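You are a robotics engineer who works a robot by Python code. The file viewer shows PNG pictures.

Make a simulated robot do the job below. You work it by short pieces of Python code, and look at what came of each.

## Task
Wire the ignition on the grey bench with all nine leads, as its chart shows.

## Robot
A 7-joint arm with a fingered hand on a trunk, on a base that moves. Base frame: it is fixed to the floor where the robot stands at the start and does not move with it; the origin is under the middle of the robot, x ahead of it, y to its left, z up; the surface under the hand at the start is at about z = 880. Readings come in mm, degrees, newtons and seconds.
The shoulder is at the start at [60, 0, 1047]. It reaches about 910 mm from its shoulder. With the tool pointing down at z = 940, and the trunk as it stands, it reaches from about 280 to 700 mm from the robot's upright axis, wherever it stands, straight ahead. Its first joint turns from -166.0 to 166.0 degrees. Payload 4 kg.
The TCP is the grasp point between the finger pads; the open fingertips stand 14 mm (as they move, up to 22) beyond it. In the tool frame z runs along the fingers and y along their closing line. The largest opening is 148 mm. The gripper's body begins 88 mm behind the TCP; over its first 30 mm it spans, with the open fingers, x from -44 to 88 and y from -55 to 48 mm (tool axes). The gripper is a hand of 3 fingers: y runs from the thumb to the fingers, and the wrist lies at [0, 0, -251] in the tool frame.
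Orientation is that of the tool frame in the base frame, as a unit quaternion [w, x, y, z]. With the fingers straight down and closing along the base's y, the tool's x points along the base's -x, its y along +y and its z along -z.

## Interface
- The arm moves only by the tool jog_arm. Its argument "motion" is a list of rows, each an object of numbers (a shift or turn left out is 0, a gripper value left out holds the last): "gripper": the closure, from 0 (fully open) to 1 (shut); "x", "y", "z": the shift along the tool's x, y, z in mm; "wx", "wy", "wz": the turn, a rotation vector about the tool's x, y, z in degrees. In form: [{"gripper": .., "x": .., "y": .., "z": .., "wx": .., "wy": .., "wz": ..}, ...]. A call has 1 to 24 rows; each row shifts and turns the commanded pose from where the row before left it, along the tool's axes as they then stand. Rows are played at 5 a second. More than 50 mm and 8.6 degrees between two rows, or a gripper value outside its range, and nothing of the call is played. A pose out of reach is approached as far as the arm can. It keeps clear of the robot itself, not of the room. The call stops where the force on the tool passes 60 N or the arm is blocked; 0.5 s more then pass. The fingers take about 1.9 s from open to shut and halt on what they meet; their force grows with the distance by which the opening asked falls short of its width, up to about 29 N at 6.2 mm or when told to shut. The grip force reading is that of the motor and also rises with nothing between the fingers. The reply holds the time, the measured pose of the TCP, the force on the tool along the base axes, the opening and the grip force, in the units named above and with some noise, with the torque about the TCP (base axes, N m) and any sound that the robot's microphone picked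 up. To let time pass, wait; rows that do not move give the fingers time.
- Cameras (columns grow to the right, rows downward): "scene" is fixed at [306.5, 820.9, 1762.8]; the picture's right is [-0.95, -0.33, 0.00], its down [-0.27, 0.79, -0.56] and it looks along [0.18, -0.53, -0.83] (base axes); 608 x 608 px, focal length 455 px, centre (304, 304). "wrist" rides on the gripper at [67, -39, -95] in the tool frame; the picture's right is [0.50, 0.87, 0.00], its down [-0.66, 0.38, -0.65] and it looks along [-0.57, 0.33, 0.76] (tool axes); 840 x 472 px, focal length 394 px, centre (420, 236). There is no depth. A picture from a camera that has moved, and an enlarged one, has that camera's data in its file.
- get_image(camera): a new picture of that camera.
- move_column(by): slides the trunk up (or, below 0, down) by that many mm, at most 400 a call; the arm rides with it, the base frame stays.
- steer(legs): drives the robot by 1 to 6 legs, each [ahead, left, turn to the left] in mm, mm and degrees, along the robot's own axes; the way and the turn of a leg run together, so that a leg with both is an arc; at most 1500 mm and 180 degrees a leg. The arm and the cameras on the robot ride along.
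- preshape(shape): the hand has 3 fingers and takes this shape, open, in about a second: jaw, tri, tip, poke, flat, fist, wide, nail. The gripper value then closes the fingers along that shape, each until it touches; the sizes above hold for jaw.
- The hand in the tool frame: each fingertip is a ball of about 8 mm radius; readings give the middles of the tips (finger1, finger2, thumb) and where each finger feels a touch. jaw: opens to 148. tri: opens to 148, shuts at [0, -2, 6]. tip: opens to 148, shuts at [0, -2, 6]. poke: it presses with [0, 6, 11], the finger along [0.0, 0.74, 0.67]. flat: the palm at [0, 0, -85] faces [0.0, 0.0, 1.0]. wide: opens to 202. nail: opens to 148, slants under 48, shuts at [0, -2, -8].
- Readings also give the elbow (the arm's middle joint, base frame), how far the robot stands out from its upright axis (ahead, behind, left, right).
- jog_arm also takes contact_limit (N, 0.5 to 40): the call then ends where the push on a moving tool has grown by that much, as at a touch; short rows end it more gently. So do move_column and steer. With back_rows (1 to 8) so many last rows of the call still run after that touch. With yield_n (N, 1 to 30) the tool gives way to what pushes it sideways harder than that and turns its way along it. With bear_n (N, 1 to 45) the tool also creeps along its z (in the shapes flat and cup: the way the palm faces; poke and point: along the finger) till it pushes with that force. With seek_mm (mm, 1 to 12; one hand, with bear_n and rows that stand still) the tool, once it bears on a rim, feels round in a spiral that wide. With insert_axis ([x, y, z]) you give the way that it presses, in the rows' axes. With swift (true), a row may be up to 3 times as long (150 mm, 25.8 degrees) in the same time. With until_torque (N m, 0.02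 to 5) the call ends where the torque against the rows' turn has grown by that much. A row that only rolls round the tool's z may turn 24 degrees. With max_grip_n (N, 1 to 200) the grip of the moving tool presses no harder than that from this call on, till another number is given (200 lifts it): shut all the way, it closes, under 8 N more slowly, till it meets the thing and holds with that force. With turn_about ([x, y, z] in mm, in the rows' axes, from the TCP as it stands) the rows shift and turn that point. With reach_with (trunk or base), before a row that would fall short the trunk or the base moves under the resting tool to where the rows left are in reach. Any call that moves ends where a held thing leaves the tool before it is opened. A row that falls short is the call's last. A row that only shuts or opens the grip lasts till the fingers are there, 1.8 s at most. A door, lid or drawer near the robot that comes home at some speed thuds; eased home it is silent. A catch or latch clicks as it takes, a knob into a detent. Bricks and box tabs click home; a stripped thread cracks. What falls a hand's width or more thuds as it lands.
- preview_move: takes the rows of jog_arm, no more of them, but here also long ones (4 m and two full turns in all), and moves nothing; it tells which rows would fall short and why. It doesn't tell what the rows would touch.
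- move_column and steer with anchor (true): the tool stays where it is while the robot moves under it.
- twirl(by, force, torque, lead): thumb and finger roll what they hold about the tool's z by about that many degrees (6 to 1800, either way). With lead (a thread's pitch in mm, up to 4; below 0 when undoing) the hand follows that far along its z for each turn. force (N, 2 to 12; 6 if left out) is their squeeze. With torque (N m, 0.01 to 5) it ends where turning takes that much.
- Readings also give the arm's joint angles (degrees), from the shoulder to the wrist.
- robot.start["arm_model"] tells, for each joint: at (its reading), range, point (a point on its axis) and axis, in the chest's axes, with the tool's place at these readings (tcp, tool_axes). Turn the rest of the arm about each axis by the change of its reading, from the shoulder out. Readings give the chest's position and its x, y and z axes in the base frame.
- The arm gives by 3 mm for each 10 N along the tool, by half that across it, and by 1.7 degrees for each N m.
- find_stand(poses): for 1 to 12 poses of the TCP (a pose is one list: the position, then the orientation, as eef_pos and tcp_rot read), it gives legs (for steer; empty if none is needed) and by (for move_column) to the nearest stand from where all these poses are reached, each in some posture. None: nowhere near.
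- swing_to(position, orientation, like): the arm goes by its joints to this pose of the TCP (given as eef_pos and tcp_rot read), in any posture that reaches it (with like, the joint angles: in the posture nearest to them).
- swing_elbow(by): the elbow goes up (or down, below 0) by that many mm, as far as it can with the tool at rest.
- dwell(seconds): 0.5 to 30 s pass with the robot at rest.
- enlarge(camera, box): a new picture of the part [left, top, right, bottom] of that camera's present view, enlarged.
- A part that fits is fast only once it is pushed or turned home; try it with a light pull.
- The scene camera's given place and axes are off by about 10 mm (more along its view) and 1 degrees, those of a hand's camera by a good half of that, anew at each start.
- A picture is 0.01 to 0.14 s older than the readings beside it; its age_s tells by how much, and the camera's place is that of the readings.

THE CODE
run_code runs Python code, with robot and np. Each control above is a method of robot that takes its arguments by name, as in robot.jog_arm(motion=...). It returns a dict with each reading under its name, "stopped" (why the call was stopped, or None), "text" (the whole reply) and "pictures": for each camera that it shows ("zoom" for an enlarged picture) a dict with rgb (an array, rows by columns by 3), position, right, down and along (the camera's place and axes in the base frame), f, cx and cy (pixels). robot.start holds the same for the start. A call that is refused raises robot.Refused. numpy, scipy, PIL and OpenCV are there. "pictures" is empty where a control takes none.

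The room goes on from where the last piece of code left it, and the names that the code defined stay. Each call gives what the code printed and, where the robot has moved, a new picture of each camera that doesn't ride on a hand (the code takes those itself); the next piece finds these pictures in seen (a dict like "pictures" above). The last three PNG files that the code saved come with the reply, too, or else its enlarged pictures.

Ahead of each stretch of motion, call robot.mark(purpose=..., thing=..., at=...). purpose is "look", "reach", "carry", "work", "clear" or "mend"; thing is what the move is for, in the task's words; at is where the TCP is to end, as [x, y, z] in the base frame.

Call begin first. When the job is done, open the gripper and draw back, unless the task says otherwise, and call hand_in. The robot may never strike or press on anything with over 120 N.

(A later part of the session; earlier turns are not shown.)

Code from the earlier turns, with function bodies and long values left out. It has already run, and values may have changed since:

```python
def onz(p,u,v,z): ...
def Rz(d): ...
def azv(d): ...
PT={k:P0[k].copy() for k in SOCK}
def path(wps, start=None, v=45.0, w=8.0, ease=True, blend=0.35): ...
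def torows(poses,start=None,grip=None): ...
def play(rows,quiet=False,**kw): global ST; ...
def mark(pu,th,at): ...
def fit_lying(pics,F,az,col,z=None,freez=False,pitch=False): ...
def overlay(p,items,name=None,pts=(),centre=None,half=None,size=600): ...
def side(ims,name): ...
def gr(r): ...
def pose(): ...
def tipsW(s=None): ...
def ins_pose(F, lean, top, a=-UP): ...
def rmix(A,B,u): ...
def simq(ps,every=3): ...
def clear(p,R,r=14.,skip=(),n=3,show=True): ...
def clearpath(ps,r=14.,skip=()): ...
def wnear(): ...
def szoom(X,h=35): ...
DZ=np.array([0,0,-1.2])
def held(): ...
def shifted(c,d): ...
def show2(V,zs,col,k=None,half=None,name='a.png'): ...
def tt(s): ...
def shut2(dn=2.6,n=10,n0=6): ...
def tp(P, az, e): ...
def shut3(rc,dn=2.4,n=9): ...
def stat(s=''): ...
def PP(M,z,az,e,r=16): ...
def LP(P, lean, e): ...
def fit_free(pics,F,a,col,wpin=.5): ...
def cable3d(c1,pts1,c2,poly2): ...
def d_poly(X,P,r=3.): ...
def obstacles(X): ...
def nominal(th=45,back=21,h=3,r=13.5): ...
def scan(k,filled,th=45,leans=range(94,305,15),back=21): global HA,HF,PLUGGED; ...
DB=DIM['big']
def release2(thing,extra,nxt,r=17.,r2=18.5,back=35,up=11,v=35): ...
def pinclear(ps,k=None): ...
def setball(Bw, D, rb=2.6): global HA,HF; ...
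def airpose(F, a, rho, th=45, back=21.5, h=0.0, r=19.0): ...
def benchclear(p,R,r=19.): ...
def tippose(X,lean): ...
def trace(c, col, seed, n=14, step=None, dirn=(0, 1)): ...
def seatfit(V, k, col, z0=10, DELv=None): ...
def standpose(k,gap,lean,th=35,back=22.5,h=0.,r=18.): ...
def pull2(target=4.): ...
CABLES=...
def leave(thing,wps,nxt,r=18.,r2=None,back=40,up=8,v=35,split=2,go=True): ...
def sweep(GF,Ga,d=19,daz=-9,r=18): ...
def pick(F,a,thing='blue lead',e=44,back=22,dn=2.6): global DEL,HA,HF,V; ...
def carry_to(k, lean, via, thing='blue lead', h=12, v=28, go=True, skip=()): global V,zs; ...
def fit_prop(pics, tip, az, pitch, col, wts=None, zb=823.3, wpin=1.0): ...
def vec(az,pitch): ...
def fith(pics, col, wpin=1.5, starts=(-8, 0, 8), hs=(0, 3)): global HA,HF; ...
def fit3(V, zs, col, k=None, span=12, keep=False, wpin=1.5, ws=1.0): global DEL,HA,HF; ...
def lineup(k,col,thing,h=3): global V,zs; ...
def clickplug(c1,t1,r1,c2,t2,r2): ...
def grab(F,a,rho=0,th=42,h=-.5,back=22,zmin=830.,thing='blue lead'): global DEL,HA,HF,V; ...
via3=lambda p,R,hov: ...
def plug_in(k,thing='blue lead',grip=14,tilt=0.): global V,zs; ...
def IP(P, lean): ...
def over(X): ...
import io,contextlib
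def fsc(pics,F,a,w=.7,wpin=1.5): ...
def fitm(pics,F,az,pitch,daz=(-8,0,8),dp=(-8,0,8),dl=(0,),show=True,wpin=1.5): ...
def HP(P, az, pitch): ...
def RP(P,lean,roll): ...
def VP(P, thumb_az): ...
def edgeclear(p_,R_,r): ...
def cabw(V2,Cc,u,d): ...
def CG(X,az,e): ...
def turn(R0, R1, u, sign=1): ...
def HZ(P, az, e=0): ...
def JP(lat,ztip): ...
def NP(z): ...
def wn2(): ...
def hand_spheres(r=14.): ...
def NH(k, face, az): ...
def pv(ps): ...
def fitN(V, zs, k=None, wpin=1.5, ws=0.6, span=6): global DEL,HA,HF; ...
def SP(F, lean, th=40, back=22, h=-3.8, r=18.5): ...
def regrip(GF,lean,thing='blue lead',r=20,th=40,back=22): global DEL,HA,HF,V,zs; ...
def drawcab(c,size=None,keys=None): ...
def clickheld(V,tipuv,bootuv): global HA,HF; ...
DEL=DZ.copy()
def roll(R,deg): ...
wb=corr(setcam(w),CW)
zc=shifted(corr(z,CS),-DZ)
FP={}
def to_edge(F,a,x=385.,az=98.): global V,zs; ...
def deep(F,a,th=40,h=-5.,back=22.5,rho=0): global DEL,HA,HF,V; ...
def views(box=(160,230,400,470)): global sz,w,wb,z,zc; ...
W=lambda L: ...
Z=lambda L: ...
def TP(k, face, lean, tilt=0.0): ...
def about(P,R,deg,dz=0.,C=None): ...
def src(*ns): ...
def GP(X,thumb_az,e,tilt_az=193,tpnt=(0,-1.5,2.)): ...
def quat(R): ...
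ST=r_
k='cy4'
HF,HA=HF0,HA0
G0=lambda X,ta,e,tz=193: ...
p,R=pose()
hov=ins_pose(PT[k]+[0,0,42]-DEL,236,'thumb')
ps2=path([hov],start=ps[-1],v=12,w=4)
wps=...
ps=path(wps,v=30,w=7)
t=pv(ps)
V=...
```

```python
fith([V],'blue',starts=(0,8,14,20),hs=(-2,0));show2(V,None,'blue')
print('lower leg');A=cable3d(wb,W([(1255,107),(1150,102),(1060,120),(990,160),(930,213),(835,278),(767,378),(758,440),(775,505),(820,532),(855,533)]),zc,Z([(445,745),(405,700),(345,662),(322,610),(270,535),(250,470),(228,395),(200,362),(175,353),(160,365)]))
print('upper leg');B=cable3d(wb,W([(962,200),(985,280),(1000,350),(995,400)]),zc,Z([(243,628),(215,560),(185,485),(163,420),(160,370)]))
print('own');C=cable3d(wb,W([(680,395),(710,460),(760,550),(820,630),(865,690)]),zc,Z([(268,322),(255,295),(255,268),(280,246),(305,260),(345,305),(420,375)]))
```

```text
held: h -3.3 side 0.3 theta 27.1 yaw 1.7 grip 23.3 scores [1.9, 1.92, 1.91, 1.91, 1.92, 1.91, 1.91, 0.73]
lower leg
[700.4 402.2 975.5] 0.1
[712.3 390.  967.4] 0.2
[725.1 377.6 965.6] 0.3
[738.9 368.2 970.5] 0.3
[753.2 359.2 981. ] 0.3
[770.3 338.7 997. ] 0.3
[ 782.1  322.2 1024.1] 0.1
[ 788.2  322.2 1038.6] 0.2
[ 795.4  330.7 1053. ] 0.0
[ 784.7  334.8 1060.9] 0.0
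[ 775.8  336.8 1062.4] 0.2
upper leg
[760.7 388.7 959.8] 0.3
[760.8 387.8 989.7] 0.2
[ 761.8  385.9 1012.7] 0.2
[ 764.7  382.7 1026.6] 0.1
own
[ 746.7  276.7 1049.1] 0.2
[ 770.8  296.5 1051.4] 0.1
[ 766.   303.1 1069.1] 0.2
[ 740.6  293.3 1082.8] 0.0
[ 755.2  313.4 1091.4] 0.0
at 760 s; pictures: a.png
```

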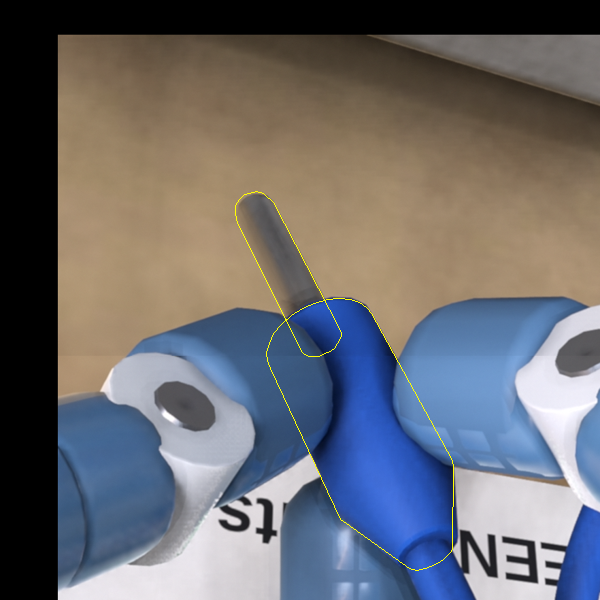

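```python
CABLES['blue3']=[[642,425,962],[649,424,988],[675,412,987],[700,402,975],[725,378,966],[739,368,970],[753,359,981],[770,339,997],[782,322,1024],[792,326,1046],[793,340,1058],[780,365,1050],[764,383,1024],[761,388,990],[761,389,955]]
HF0,HA0=HF.copy(),HA.copy()
zs=szoom(held()[0]-[0,0,10],25);fit3(V,zs,'blue',None,span=6);show2(V,zs,'blue',name='b.png')
for lean in(215,222,230,238,245):
    hov=ins_pose(PT[k]+[0,0,39]-DEL,lean,'thumb');g=ins_pose(PT[k]-DEL,lean,'thumb')
    print(lean,[np.linalg.norm(x[0]-251*x[1][:,2]-[49,172,1146]).round() for x in(hov,g)]);clear(*hov,r=14,n=3);clear(*g,r=14,n=4,skip=('t'+k,'block'))
```

```text
fit: change [-0.0, -0.1, 0.0, 0.0, 0.7, 0.2] scores [2.3399999141693115, 1.4500000476837158] [3.77, 3.07, 3.77, 2.0, 3.79] theta 26.4 grip 22.3 off [0.2, -3.0, -1.5] DEL [ 0.1  0.1 -1.3] | tip [792.2 273.2 973.7] tilt [15.0, -16.0]
215 [np.float64(629.0), np.float64(627.0)]
[(-4.3, 'cable blue3', 'f1-tip'), (20.5, 'cable black', 'wrist'), (27.7, 'cable blue6', 'thumb-mid')]
[(-6.2, 'cable blue3', 'f1-mid'), (1.0, 'cable black', 'wrist'), (7.2, 'cable blue6', 'thumb-prox'), (22.5, 'plug cy3', 'f1-tip')]
222 [np.float64(637.0), np.float64(634.0)]
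[(-1.9, 'cable blue3', 'f1-tip'), (27.4, 'cable black', 'wrist'), (32.1, 'cable blue6', 'thumb-mid')]
[(-2.1, 'cable blue3', 'f1-mid'), (11.0, 'cable black', 'wrist'), (12.8, 'cable blue6', 'thumb-mid'), (24.8, 'plug cy3', 'f1-tip')]
230 [np.float64(647.0), np.float64(645.0)]
[(0.7, 'cable blue3', 'f1-tip'), (37.5, 'cable black', 'wrist'), (37.8, 'cable blue6', 'thumb-mid')]
[(2.8, 'cable blue3', 'f1-mid'), (19.9, 'cable blue6', 'thumb-mid'), (24.3, 'cable black', 'wrist'), (24.6, 'tcy5', 'thumb-tip')]
238 [np.float64(659.0), np.float64(657.0)]
[(3.4, 'cable blue3', 'f1-tip'), (32.6, 'cable black', 'cam'), (44.2, 'cable blue6', 'thumb-mid')]
[(8.0, 'cable blue3', 'f1-mid'), (21.7, 'tcy5', 'thumb-tip'), (27.9, 'cable blue6', 'thumb-mid'), (31.3, 'plug cy3', 'f1-tip')]
245 [np.float64(671.0), np.float64(669.0)]
[(5.8, 'cable blue3', 'f1-tip'), (24.3, 'cable black', 'cam'), (43.8, 'board', 'f2-mid')]
[(12.5, 'cable blue3', 'f1-mid'), (19.6, 'tcy5', 'thumb-tip'), (34.3, 'cable black', 'cam'), (34.4, 'plug cy3', 'f1-tip')]
at 760 s; pictures: b.png
```

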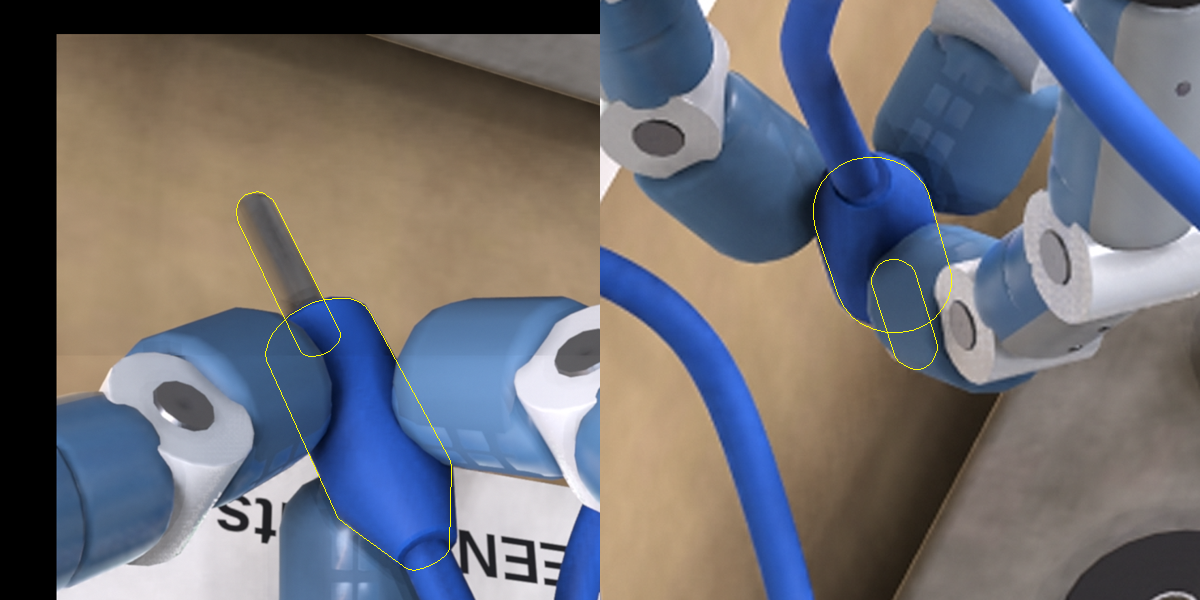

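```python
lean=232;hov=ins_pose(PT[k]+[0,0,38]-DEL,lean,'thumb');p,R=pose()
ps=path([(hov[0]+np.array([8,-24,14.]),rmix(R,hov[1],.7)),hov],v=13,w=5);clearpath(ps,13);pinclear(ps);t=pv(ps+[ins_pose(PT[k]-DEL-[0,0,6],lean,'thumb')]);print(t)
if 'every row' in t:
    mark('carry','blue lead (to cylinder 4)',hov[0]);play(torows(ps),quiet=True);stat('hover')
    V=wnear();zs=szoom(held()[0]-[0,0,10],25);HF0,HA0=HF.copy(),HA.copy();fit3(V,zs,'blue',k,span=6);show2(V,zs,'blue',k);views((120,170,320,370))
```

```text
clearance [10, 7, 7, 9, 14, 12, 7, 3, 2]
[(2.0, 'cable blue3', 'f1-tip'), (38.8, 'cable blue6', 'thumb-mid'), (39.9, 'cable black', 'wrist')]
pin clearance [40, 40, 39, 33, 27, 19, 12, 8, 6]
every row is in reach
hover 762.6 [[12.5, 6.7, 4.3], [-12.4, 7.4, 5.0], [-0.5, -13.1, 4.0]] [[6.7, 4.8, 4.3], [-7.8, 5.7, 4.1], [0.3, -6.8, 7.1]] w 16.3 gf 9.4 F [-0.2, 0.2, -0.2] Tz [977.2 977.7 969. ]  
cy4 ring 0.96 [-0.8 -0.4  0. ]
fit: change [0.4, -0.4, -0.5, -0.1, 0.2, 0.2] scores [1.590000033378601, 1.0800000429153442] [2.66, 2.43, 2.46, 2.09, 2.09] theta 26.2 grip 21.8 off [0.6, -3.3, -1.7] DEL [ 0.6  0.3 -0.9] | tip [ 0.6  1.7 10. ] tilt [0.5, 0.3]
at 763 s; pictures: scene, a.png, b.png, c.png
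```

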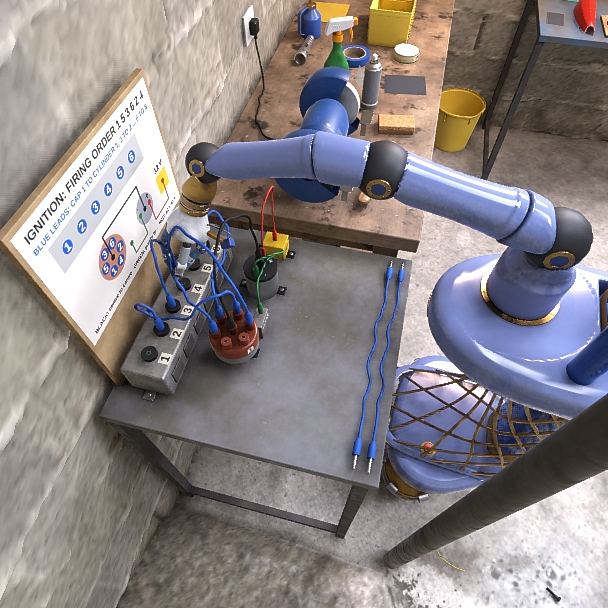

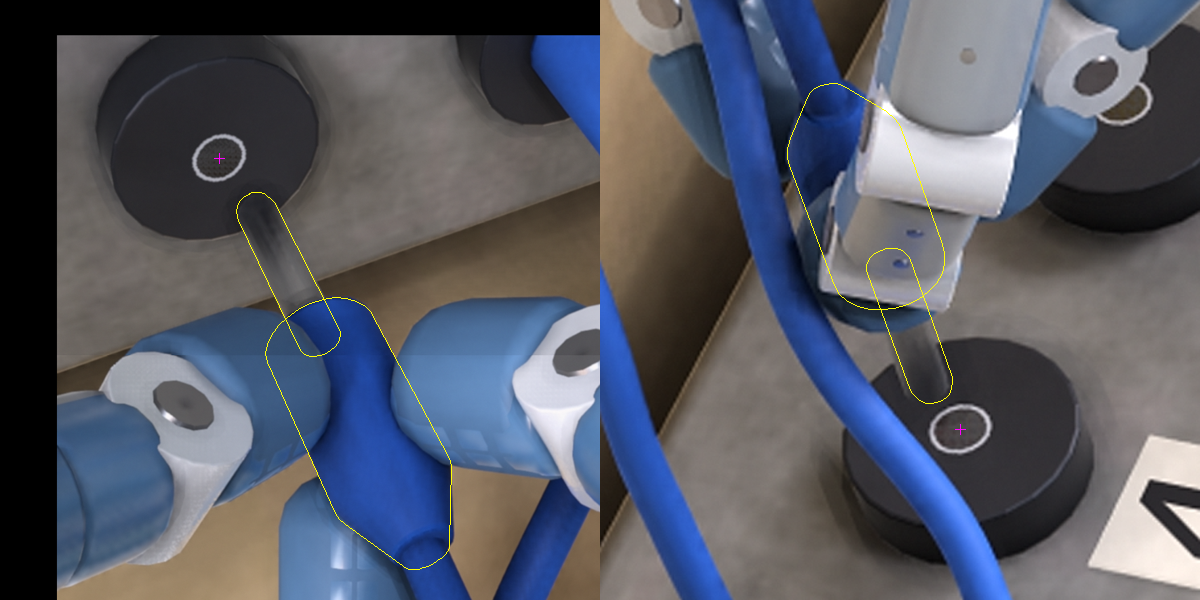

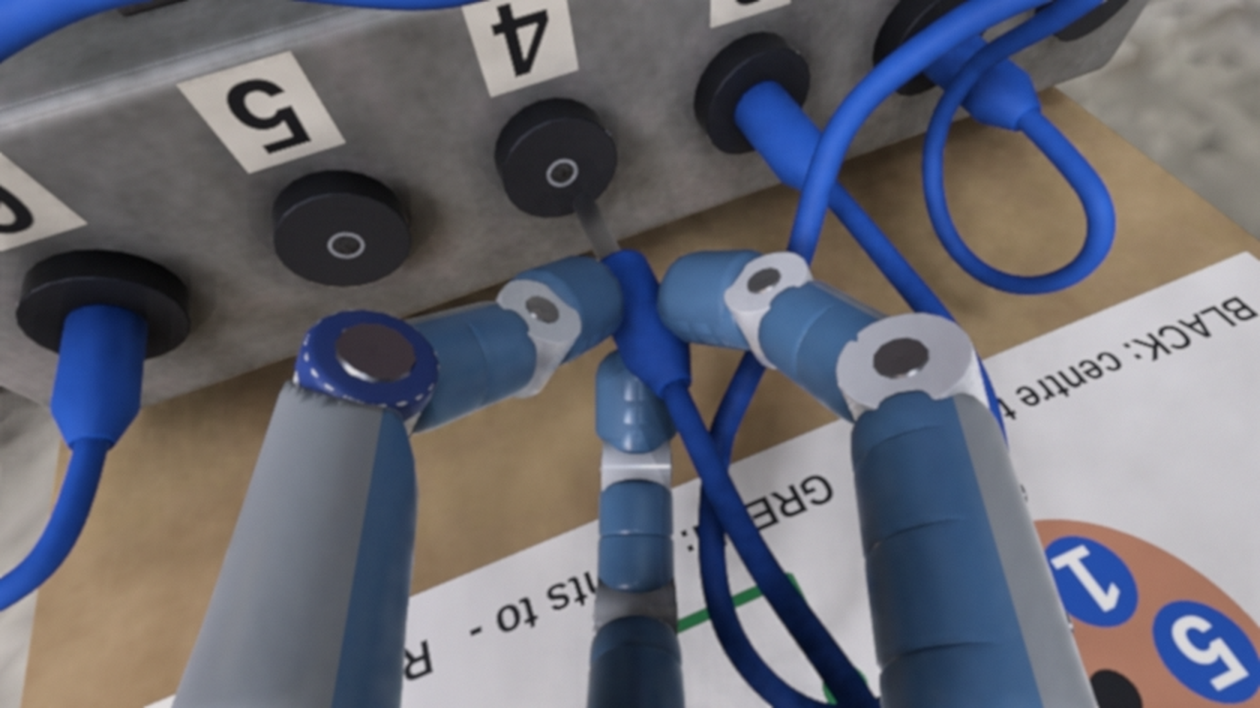

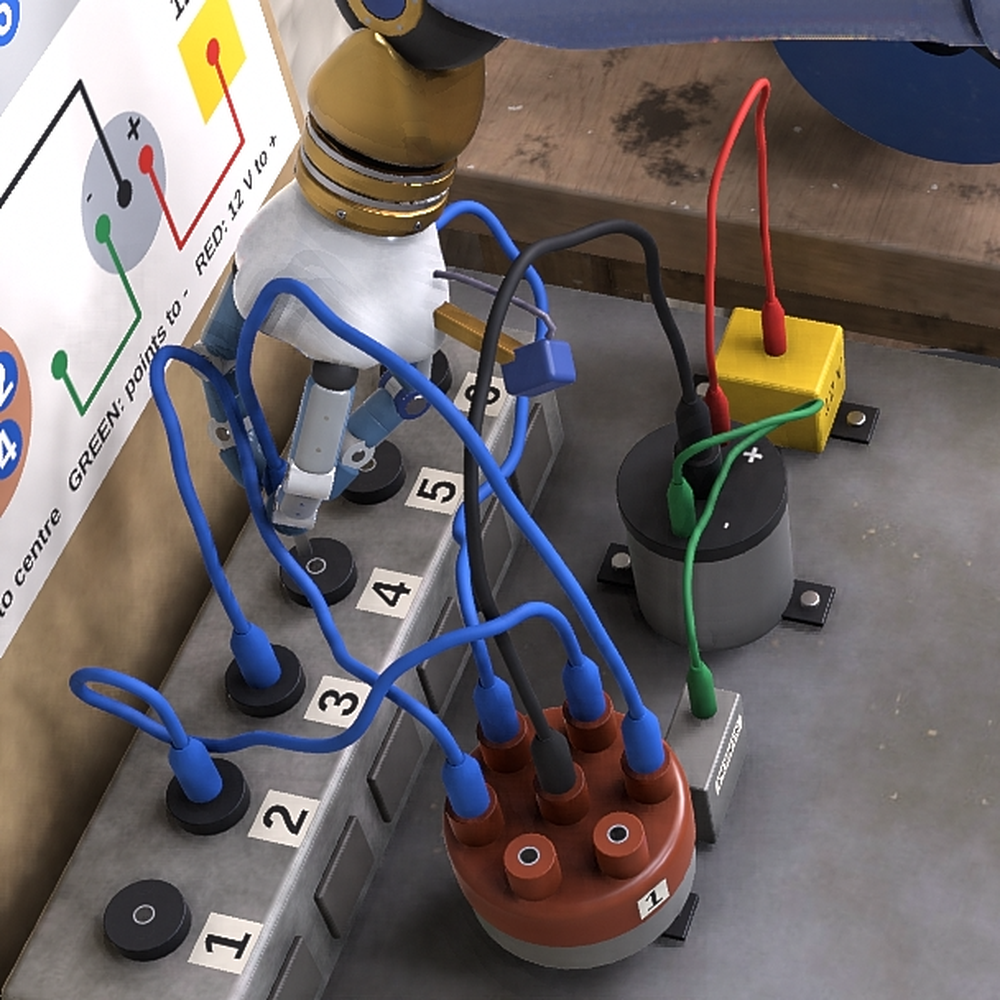

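```python
ok=plug_in('cy4',tilt=0.);print(ok);views((120,170,320,370))
```

```text
tip from hole [ -1.   -0.5 -11.2] [-0.9, -0.2, 1.5] 
  down 20.8 F [-0.8, 1.1, 9.7] gf 13.4 heard: snap 
 766.4 [[12.1, 8.6, 5.2], [-11.8, 7.6, 3.8], [0.2, -10.6, 4.9]] [[6.8, 6.0, 3.9], [-7.6, 6.7, 3.3], [0.2, -5.3, 4.9]] w 16.9 gf 13.4 F [-0.8, 1.1, 9.7] Tz [935.3 937.  927.3]  heard: snap
  pull: up 2.7 F [-0.3, 0.0, -4.4] [-0.04, -0.02, -3.33]  
True
at 768 s; pictures: scene, a.png, b.png, c.png
```

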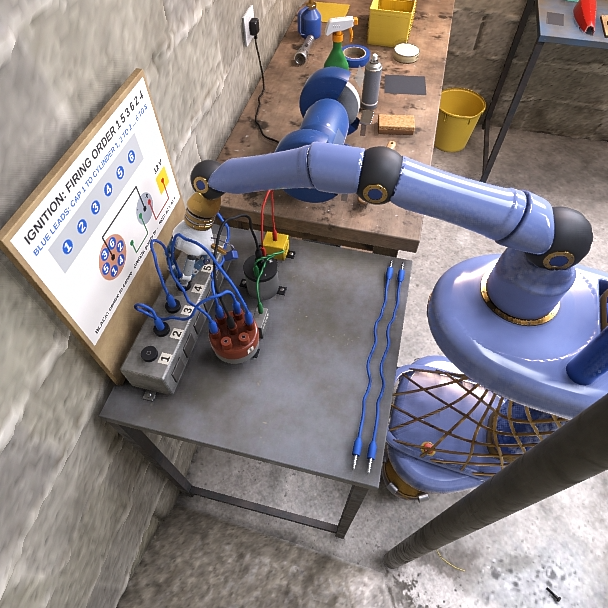

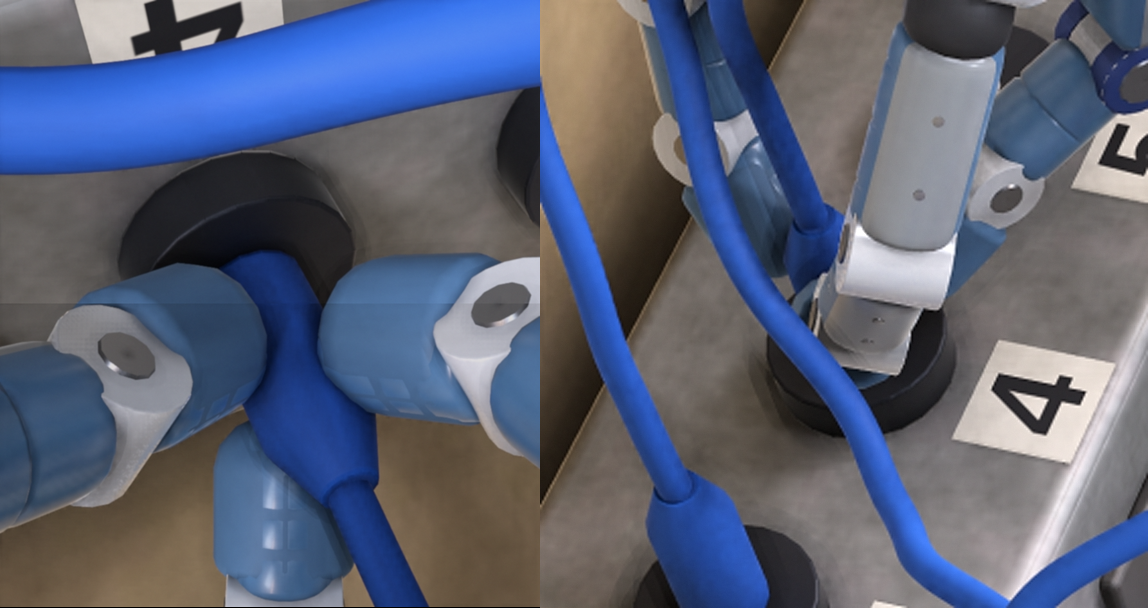

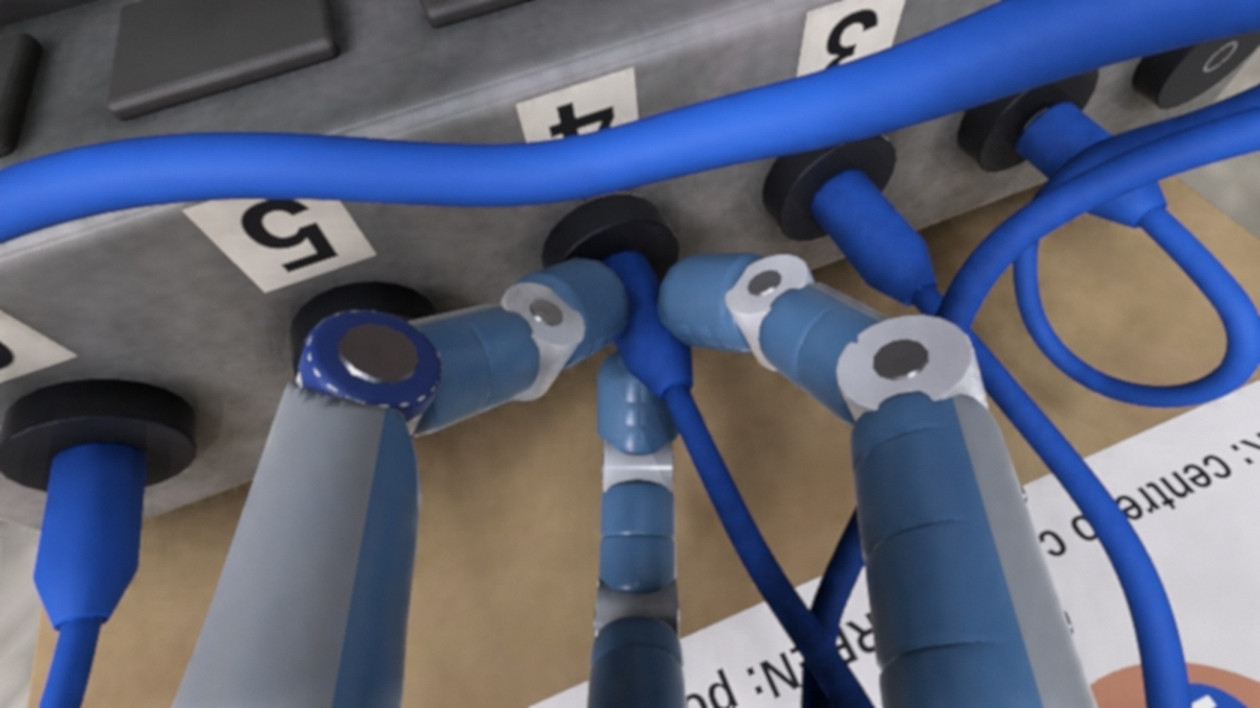

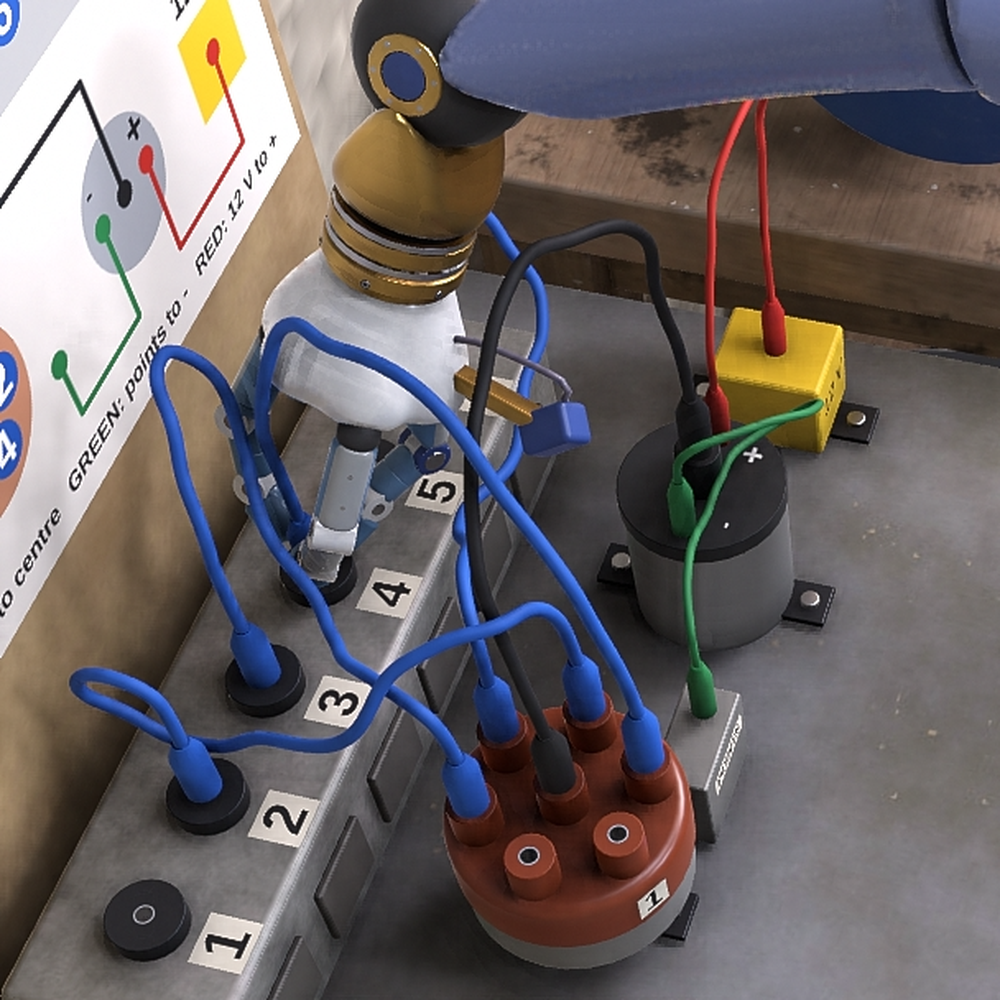

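```python
C=cable3d(wb,W([(680,395),(715,480),(760,570),(810,640),(850,695)]),zc,Z([(297,518),(280,480),(263,420),(265,370),(277,330)]))
L4=[onz(zc,*u,h_) for u,h_ in zip(Z([(643,712),(600,620),(545,540),(485,470),(440,400),(380,360),(330,345),(295,322),(270,345),(262,410),(280,480),(295,515)]),(962,1020,1070,1105,1122,1122,1108,1095,1070,1025,980,953))]
print(np.round(L4).tolist());CABLES['blue4']=np.round(L4).tolist()
p,R=pose();GF,Ga=FP[4];az=np.degrees(np.arctan2(Ga[1],Ga[0]));gh=PP(GF-Ga*22,850,az,58,18)
ps0=[(p+[0,0,.5],R),(p+[0,0,.5],R),(p+azv(235)*3+[0,0,1.5],R),(p+azv(235)*11+[0,0,6],R)]
wps=[(p+azv(245)*26+[0,0,20],R),G0([772,280,1015],258,66,212),G0([775,278,1078],264,67,200),G0([722,272,1150],258,68,197),G0([615,262,1172],235,80,200),G0([490,310,1120],180,82,240),G0([370,450,985],122,66,270),(gh[0]+[4,-4,40],gh[1]),gh]
ps=path(wps,start=ps0[-1],v=34,w=7.5);clearpath(ps0+ps,18,skip=('plug cy4','tcy4'));simq(ps,3);print(pv(ps0+ps[:18]),len(ps))
for q_ in (ps0+ps)[2:14]: clear(*q_,18,skip=('plug cy4','tcy4'),n=2)
```

```text
[765.2 327.8 952.2] 0.2
[767.1 326.9 971.9] 0.2
[766.4 326.9 991. ] 0.1
[ 763.9  328.8 1004.7] 0.1
[ 762.   330.3 1013.9] 0.2
[[576.0, 382.0, 962.0], [588.0, 379.0, 1020.0], [603.0, 382.0, 1070.0], [622.0, 382.0, 1105.0], [643.0, 369.0, 1122.0], [672.0, 358.0, 1122.0], [702.0, 346.0, 1108.0], [728.0, 330.0, 1095.0], [748.0, 325.0, 1070.0], [764.0, 326.0, 1025.0], [766.0, 328.0, 980.0], [767.0, 327.0, 953.0]]
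clearance [4, 4, 6, 7, 14, 12, 2, 0, 6, 15, 18, 26, 42, 37, 28, 24, 33, 33, 38, 44, 54, 68, 85, 101, 104, 107, 112, 116, 123, 131, 141, 154, 165, 173, 186, 202, 214, 210, 208]
[(-0.1, 'cable black', 'cam'), (17.8, 'cable blue4', 'f1-tip'), (22.1, 'cable blue3', 'f2-tip')]
[750.8 302.1 956.5] [ -4.  64.  -1.  47.  26.  53. -65.] 0.0 elbow [ 366.5  195.  1261.1] wrist [ 681.2  214.3 1181.1] cam [ 650.   277.7 1021.9]
[ 766.9  284.4 1002.1] [ -6.  63.  -3.  41.  18.  57. -77.] 0.0 elbow [ 363.   201.  1269.2] wrist [ 685.4  223.  1231.4] cam [ 666.1  244.7 1059.7]
[ 768.5  277.3 1084.8] [ -8.  59.  -7.  32.  12.  67. -81.] 0.0 elbow [ 354.2  212.7 1286.9] wrist [ 676.7  243.9 1316. ] cam [ 669.3  233.8 1142.3]
[ 704.   270.3 1153.1] [-12.  42. -10.  51.  11.  67. -72.] 0.0 elbow [ 298.2  218.1 1371. ] wrist [ 621.8  246.4 1389. ] cam [ 602.7  241.5 1216. ]
[ 620.3  264.8 1167.9] [-17.  32. -15.  65.  11.  73. -52.] 0.0 elbow [ 251.1  223.8 1413.3] wrist [ 575.5  249.6 1414.4] cam [ 527.2  265.2 1247.7]
[ 566.4  280.7 1151.8] [-23.  25. -18.  79.  12.  70. -30.] 0.0 elbow [ 214.4  230.4 1436.3] wrist [ 536.2  262.6 1400.3] cam [ 485.7  308.1 1239.9]
[ 517.1  300.8 1130.2] [-29.  20. -21.  91.  13.  65.  -7.] 0.0 elbow [ 182.4  232.2 1452.1] wrist [ 496.5  275.3 1379.1] cam [ 457.4  348.6 1226. ]
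[ 469.4  336.  1095. ] [-35.  17. -22. 102.  18.  59.  15.] 0.0 elbow [ 163.   235.  1459.3] wrist [ 460.8  293.9 1342.3] cam [ 438.7  391.7 1199.9]
[ 423.6  387.5 1045.3] [-39.  17. -21. 113.  28.  50.  32.] 0.0 elbow [ 158.8  245.3 1458.6] wrist [ 425.   318.6 1286.6] cam [ 424.7  435.9 1157.9]
[377.5 441.1 993.5] [-42.  19. -17. 123.  46.  38.  42.] 0.0 elbow [ 162.9  261.3 1452.8] wrist [ 379.8  344.1 1225. ] cam [ 407.1  470.9 1108.7]
[325.4 499.  935.7] [-43.  26.  -7. 129.  74.  28.  42.] 0.0 elbow [ 185.7  291.5 1432.5] wrist [ 333.1  379.4 1156.3] cam [ 381.5  504.1 1044.6]
[290.  537.6 869.9] [-47.  38.  -4. 129. 108.  28.  25.] 0.0 elbow [ 212.7  341.5 1389.7] wrist [ 299.3  405.  1082.7] cam [358.  525.1 971.1]
[289.  538.6 859.9] [-47.  40.  -4. 129. 111.  29.  22.] 0.0 elbow [ 216.1  348.7 1382.1] wrist [ 298.3  406.  1072.7] cam [357.  526.1 961.1]
every row is in reach 35
[(6.5, 'cable blue3', 'f1-mid'), (8.4, 'cable blue4', 'f2-tip')]
[(7.1, 'cable blue4', 'f2-tip'), (14.0, 'cable blue3', 'f1-mid')]
[(14.0, 'cable blue4', 'f1-tip'), (18.2, 'cable blue6', 'thumb-mid')]
[(12.1, 'cable black', 'cam'), (15.2, 'cable blue4', 'f1-tip')]
[(2.1, 'cable black', 'cam'), (16.4, 'cable blue4', 'f1-tip')]
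[(-0.1, 'cable black', 'cam'), (17.8, 'cable blue4', 'f1-tip')]
[(5.8, 'cable black', 'cam'), (18.9, 'cable blue4', 'f1-tip')]
[(15.2, 'cable blue4', 'f1-tip'), (19.0, 'cable black', 'cam')]
[(17.5, 'cable blue4', 'f1-mid'), (33.2, 'cable black', 'cam')]
[(26.3, 'cable blue4', 'f1-tip'), (45.0, 'cable black', 'cam')]
[(42.1, 'cable black', 'f1-mid'), (45.6, 'cable blue4', 'f1-tip')]
[(37.0, 'cable black', 'f1-tip'), (57.9, 'cable blue4', 'f1-tip')]
at 768 s; pictures: scene
```

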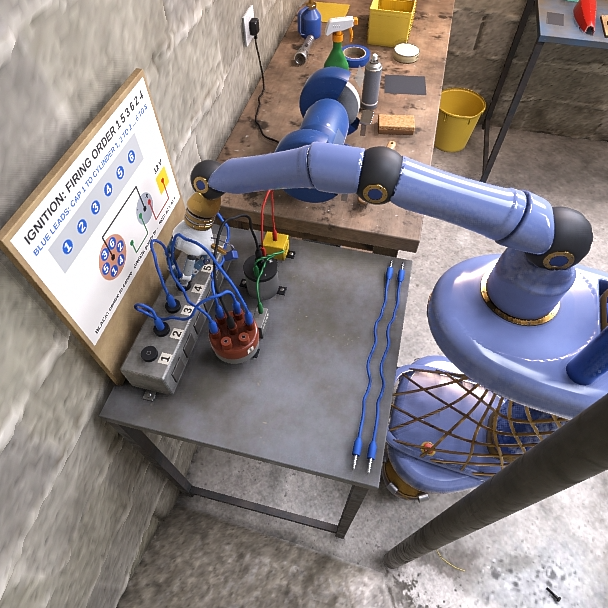

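```python
wps=[(p+azv(255)*26+[0,0,16],rmix(R,G0([0,0,0],262,67,205)[1],.15)),G0([779,284,1000],262,67,205),G0([776,280,1078],264,67,200),G0([722,272,1150],258,68,197),G0([615,262,1172],235,80,200),G0([490,310,1120],180,82,240),G0([370,450,985],122,66,270),(gh[0]+[4,-4,40],gh[1]),gh]
ps=path(wps,start=ps0[-1],v=32,w=7.5);clearpath(ps0+ps,18,skip=('plug cy4','tcy4'));t=pv(ps0+ps[:18]);print(t)
if 'every row' in t and min(clear(*q_,18,skip=('plug cy4','tcy4'),show=False) for q_ in ps)>4:
    mark('clear','blue lead',ps[8][0]);r_=play(torows(ps0+ps[:9],grip=gr(17.5)),quiet=True);stat('left');print(pose()[0])
    views((120,170,320,370))
```

```text
clearance [4, 4, 6, 7, 12, 13, 9, 9, 12, 14, 12, 18, 31, 42, 34, 26, 26, 32, 34, 39, 46, 57, 72, 89, 103, 104, 108, 112, 117, 125, 134, 144, 157, 167, 176, 188, 204, 214, 209, 208]
[(3.7, 'cable blue3', 'f1-mid'), (9.5, 'cable blue4', 'f2-tip'), (14.6, 'block', 'thumb-tip')]
every row is in reach
left 770.9 [[14.4, 8.7, 7.0], [-14.3, 8.1, 5.4], [0.2, -17.8, 6.0]] [None, None, None] w 20.2 gf 0.0 F [0.7, -0.4, -0.5] Tz [1110.9 1122.2 1112.3]  
[ 745.2  273.1 1120.9]
at 771 s; pictures: scene, b.png, c.png
```

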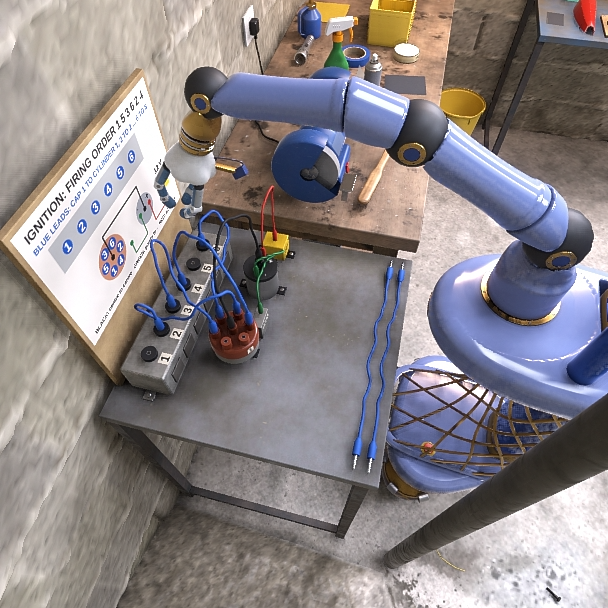

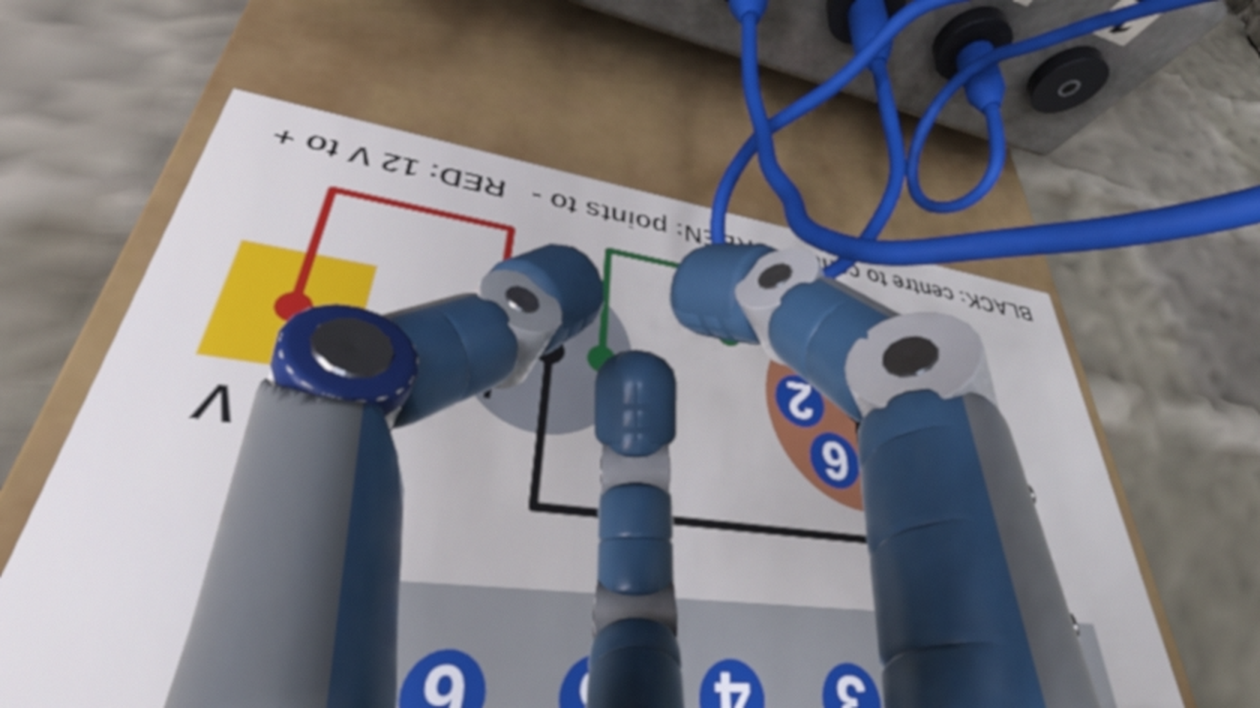

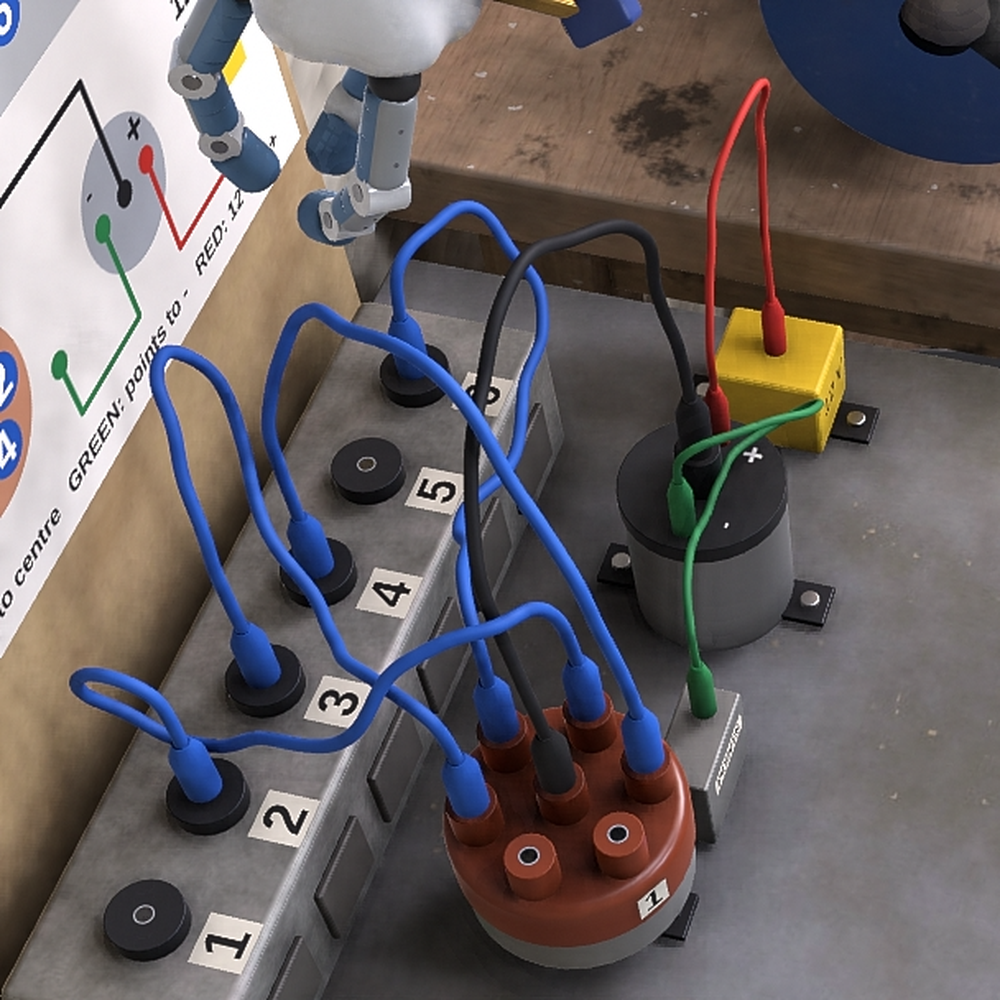

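```python
C=cable3d(wb,W([(750,30),(752,90),(765,150),(795,210),(850,248),(950,248),(1100,228),(1250,205)]),zc,Z([(297,518),(280,480),(268,420),(275,370),(295,320),(315,308),(350,328),(400,345),(440,372),(485,440),(520,495),(560,560)]))
ps=path(wps[3:],v=34,w=7.5);clearpath(ps,18)
mark('reach','blue lead (for cap 5 to cylinder 5)',gh[0]);r_=play(torows(ps,grip=gr(18)),quiet=True);stat('hover');print(ST['joint angles'],pose()[0],gh[0])
V=wnear();F,a=fit_lying([V],GF,az,'blue',z=828.3);overlay(V,[(F,a,DB)],centre=F,half=50).save('a.png')
```

```text
[766.4 326.7 954.9] 0.1
[766.8 325.6 989.6] 0.1
[ 760.2  323.9 1027.6] 0.1
[ 731.7  309.8 1080.1] 0.0
[ 725.5  319.7 1093.1] 0.0
[ 728.3  358.5 1079.2] 0.1
[ 685.3  338.7 1110. ] 0.1
[ 668.6  345.  1115.6] 0.1
clearance [43, 41, 29, 24, 30, 33, 35, 41, 49, 61, 76, 92, 103, 105, 109, 113, 118, 125, 133, 144, 156, 166, 175, 187, 204, 214, 210, 208]
[(23.5, 'cable black', 'f1-tip'), (74.3, 'cable blue4', 'f1-tip'), (131.1, 'cable red', 'thumb-tip')]
hover 777.4 [[15.7, 8.9, 6.5], [-14.9, 9.4, 4.9], [0.2, -17.8, 6.0]] [None, None, None] w 20.8 gf 0.0 F [-0.1, 0.5, -0.5] Tz [849.8 850.9 864.4]  
[-44.1, 39.8, -0.7, 128.5, 111.0, 26.4, 21.2] [291.9 540.4 860.1] [289.  538.6 859.9]
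blue face [289.3 555.4 828.3] az 94.0 pitch 0.0 score 0.58
at 777 s; pictures: scene, a.png
```

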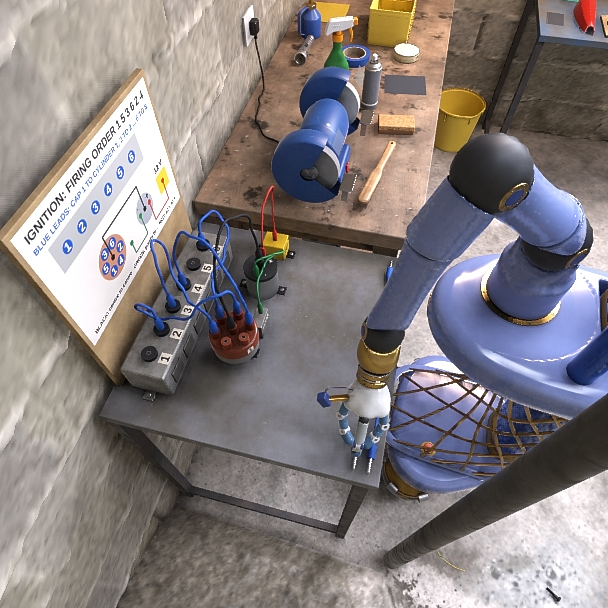

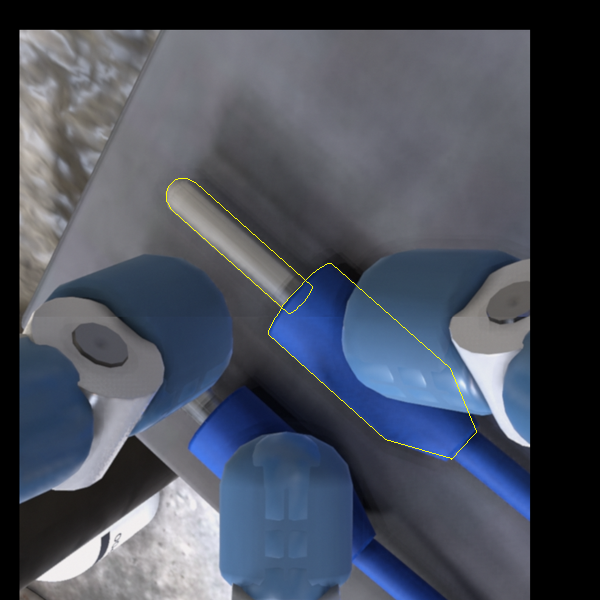

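```python
CABLES['blue4']=[[577,383,962],[588,379,1020],[603,380,1070],[622,376,1105],[643,360,1122],[669,346,1117],[700,334,1108],[727,318,1092],[745,318,1065],[760,324,1028],[767,326,990],[766,327,953]]
GF,Ga=F,a;ex=azv(4);M=GF-Ga*22.5+ex*.5
print(pv(path([PP(M,833.6,94,58,18),PP(M+ex*17,833,85,45,18)],v=5,w=5)))
with contextlib.redirect_stdout(io.StringIO()) as o_: F,a=sweep(GF,Ga,d=17)
print(o_.getvalue().split('\n')[0]);print(ST['joint angles'])
V=wnear();T=tipsW();Mp=(T[0]+T[1])/2;zs=szoom(Mp,28)
F,a=fit_lying([V],np.r_[(Mp+azv(86)*21.5)[:2],828.3],86,'blue',z=828.3)
side([overlay(q,[(F,a,DB)],centre=F-a*3,half=50) for q in(V,shifted(zs,-DZ))],'a.png');print('pinch behind face',round((F-Mp)@a,1),'lateral',round(np.cross(a,Mp-F)[2],1))
```

```text
every row is in reach
swept 779.8 [[15.7, 8.9, 6.5], [-16.3, 8.8, 5.4], [0.2, -17.8, 6.0]] [None, None, None] w 21.2 gf 0.1 F [0.3, 0.3, 0.3] Tz [834.1 834.9 853.2]  
[-43.4, 47.7, -5.1, 132.9, 132.9, 47.7, 2.9]
blue face [305.9 556.7 828.3] az 87.7 pitch 0.0 score 0.48
pinch behind face 21.6 lateral -1.5
at 780 s; pictures: scene, a.png
```

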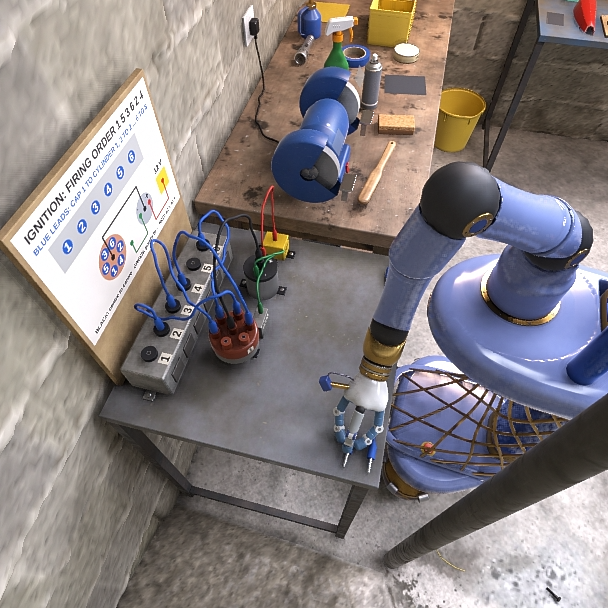

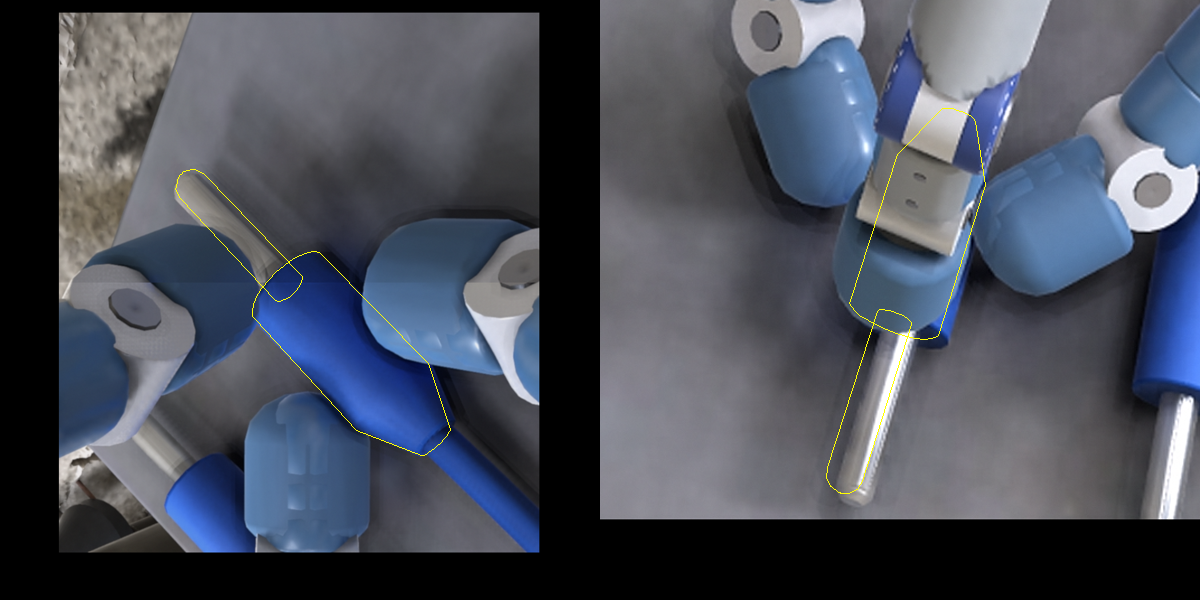

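```python
F,a=to_edge(F,a,x=345.)
for th in(40,44,48):
    g=airpose(F,a,0,th=th,h=-4.5,back=22.5,r=18.5);print(th,edgeclear(*g,19.5))
```

```text
in 780.8 [[15.7, 8.9, 6.5], [-16.5, 9.3, 6.1], [0.2, -17.8, 6.0]] [None, None, None] w 19.9 gf 0.1 F [-0.3, -0.3, 0.4] Tz [829.9 829.9 849.6]  
shut 781.9 [[13.9, 5.3, 4.5], [-12.7, 4.0, 3.4], [-0.3, -10.6, 2.7]] [[8.1, 5.5, 5.2], [-7.3, 4.8, 5.3], None] w 18.2 gf 7.2 F [0.2, 0.1, 0.0] Tz [833.9 835.6 846.6]  
out 784.1 [[13.9, 5.3, 4.5], [-12.7, 4.0, 3.4], [-0.3, -10.6, 2.7]] [[8.1, 4.9, 5.4], [-7.2, 5.4, 5.9], [-1.1, -5.4, 7.5]] w 18.1 gf 7.3 F [0.3, -0.1, -0.4] Tz [824.3 826.  835.1]  
open 785.9 [[17.3, 9.1, 6.4], [-16.7, 10.4, 5.7], [0.0, -19.3, 5.3]] [None, None, None] w 23.6 gf 0.1 F [-0.6, -0.2, -0.3] Tz [820.2 820.1 837.9]  
face [347.9 664.1 805.4] az 88.6 pitch -17.9 tip [348.6 692.6 796.2] [1.79, 1.79, 1.47, 0.97, 0.94]
54.44317358635379
40 (-2.3, 'f1-mid')
44 (-0.7, 'f1-mid')
48 (0.9, 'f1-mid')
at 786 s; pictures: scene, a.png
```

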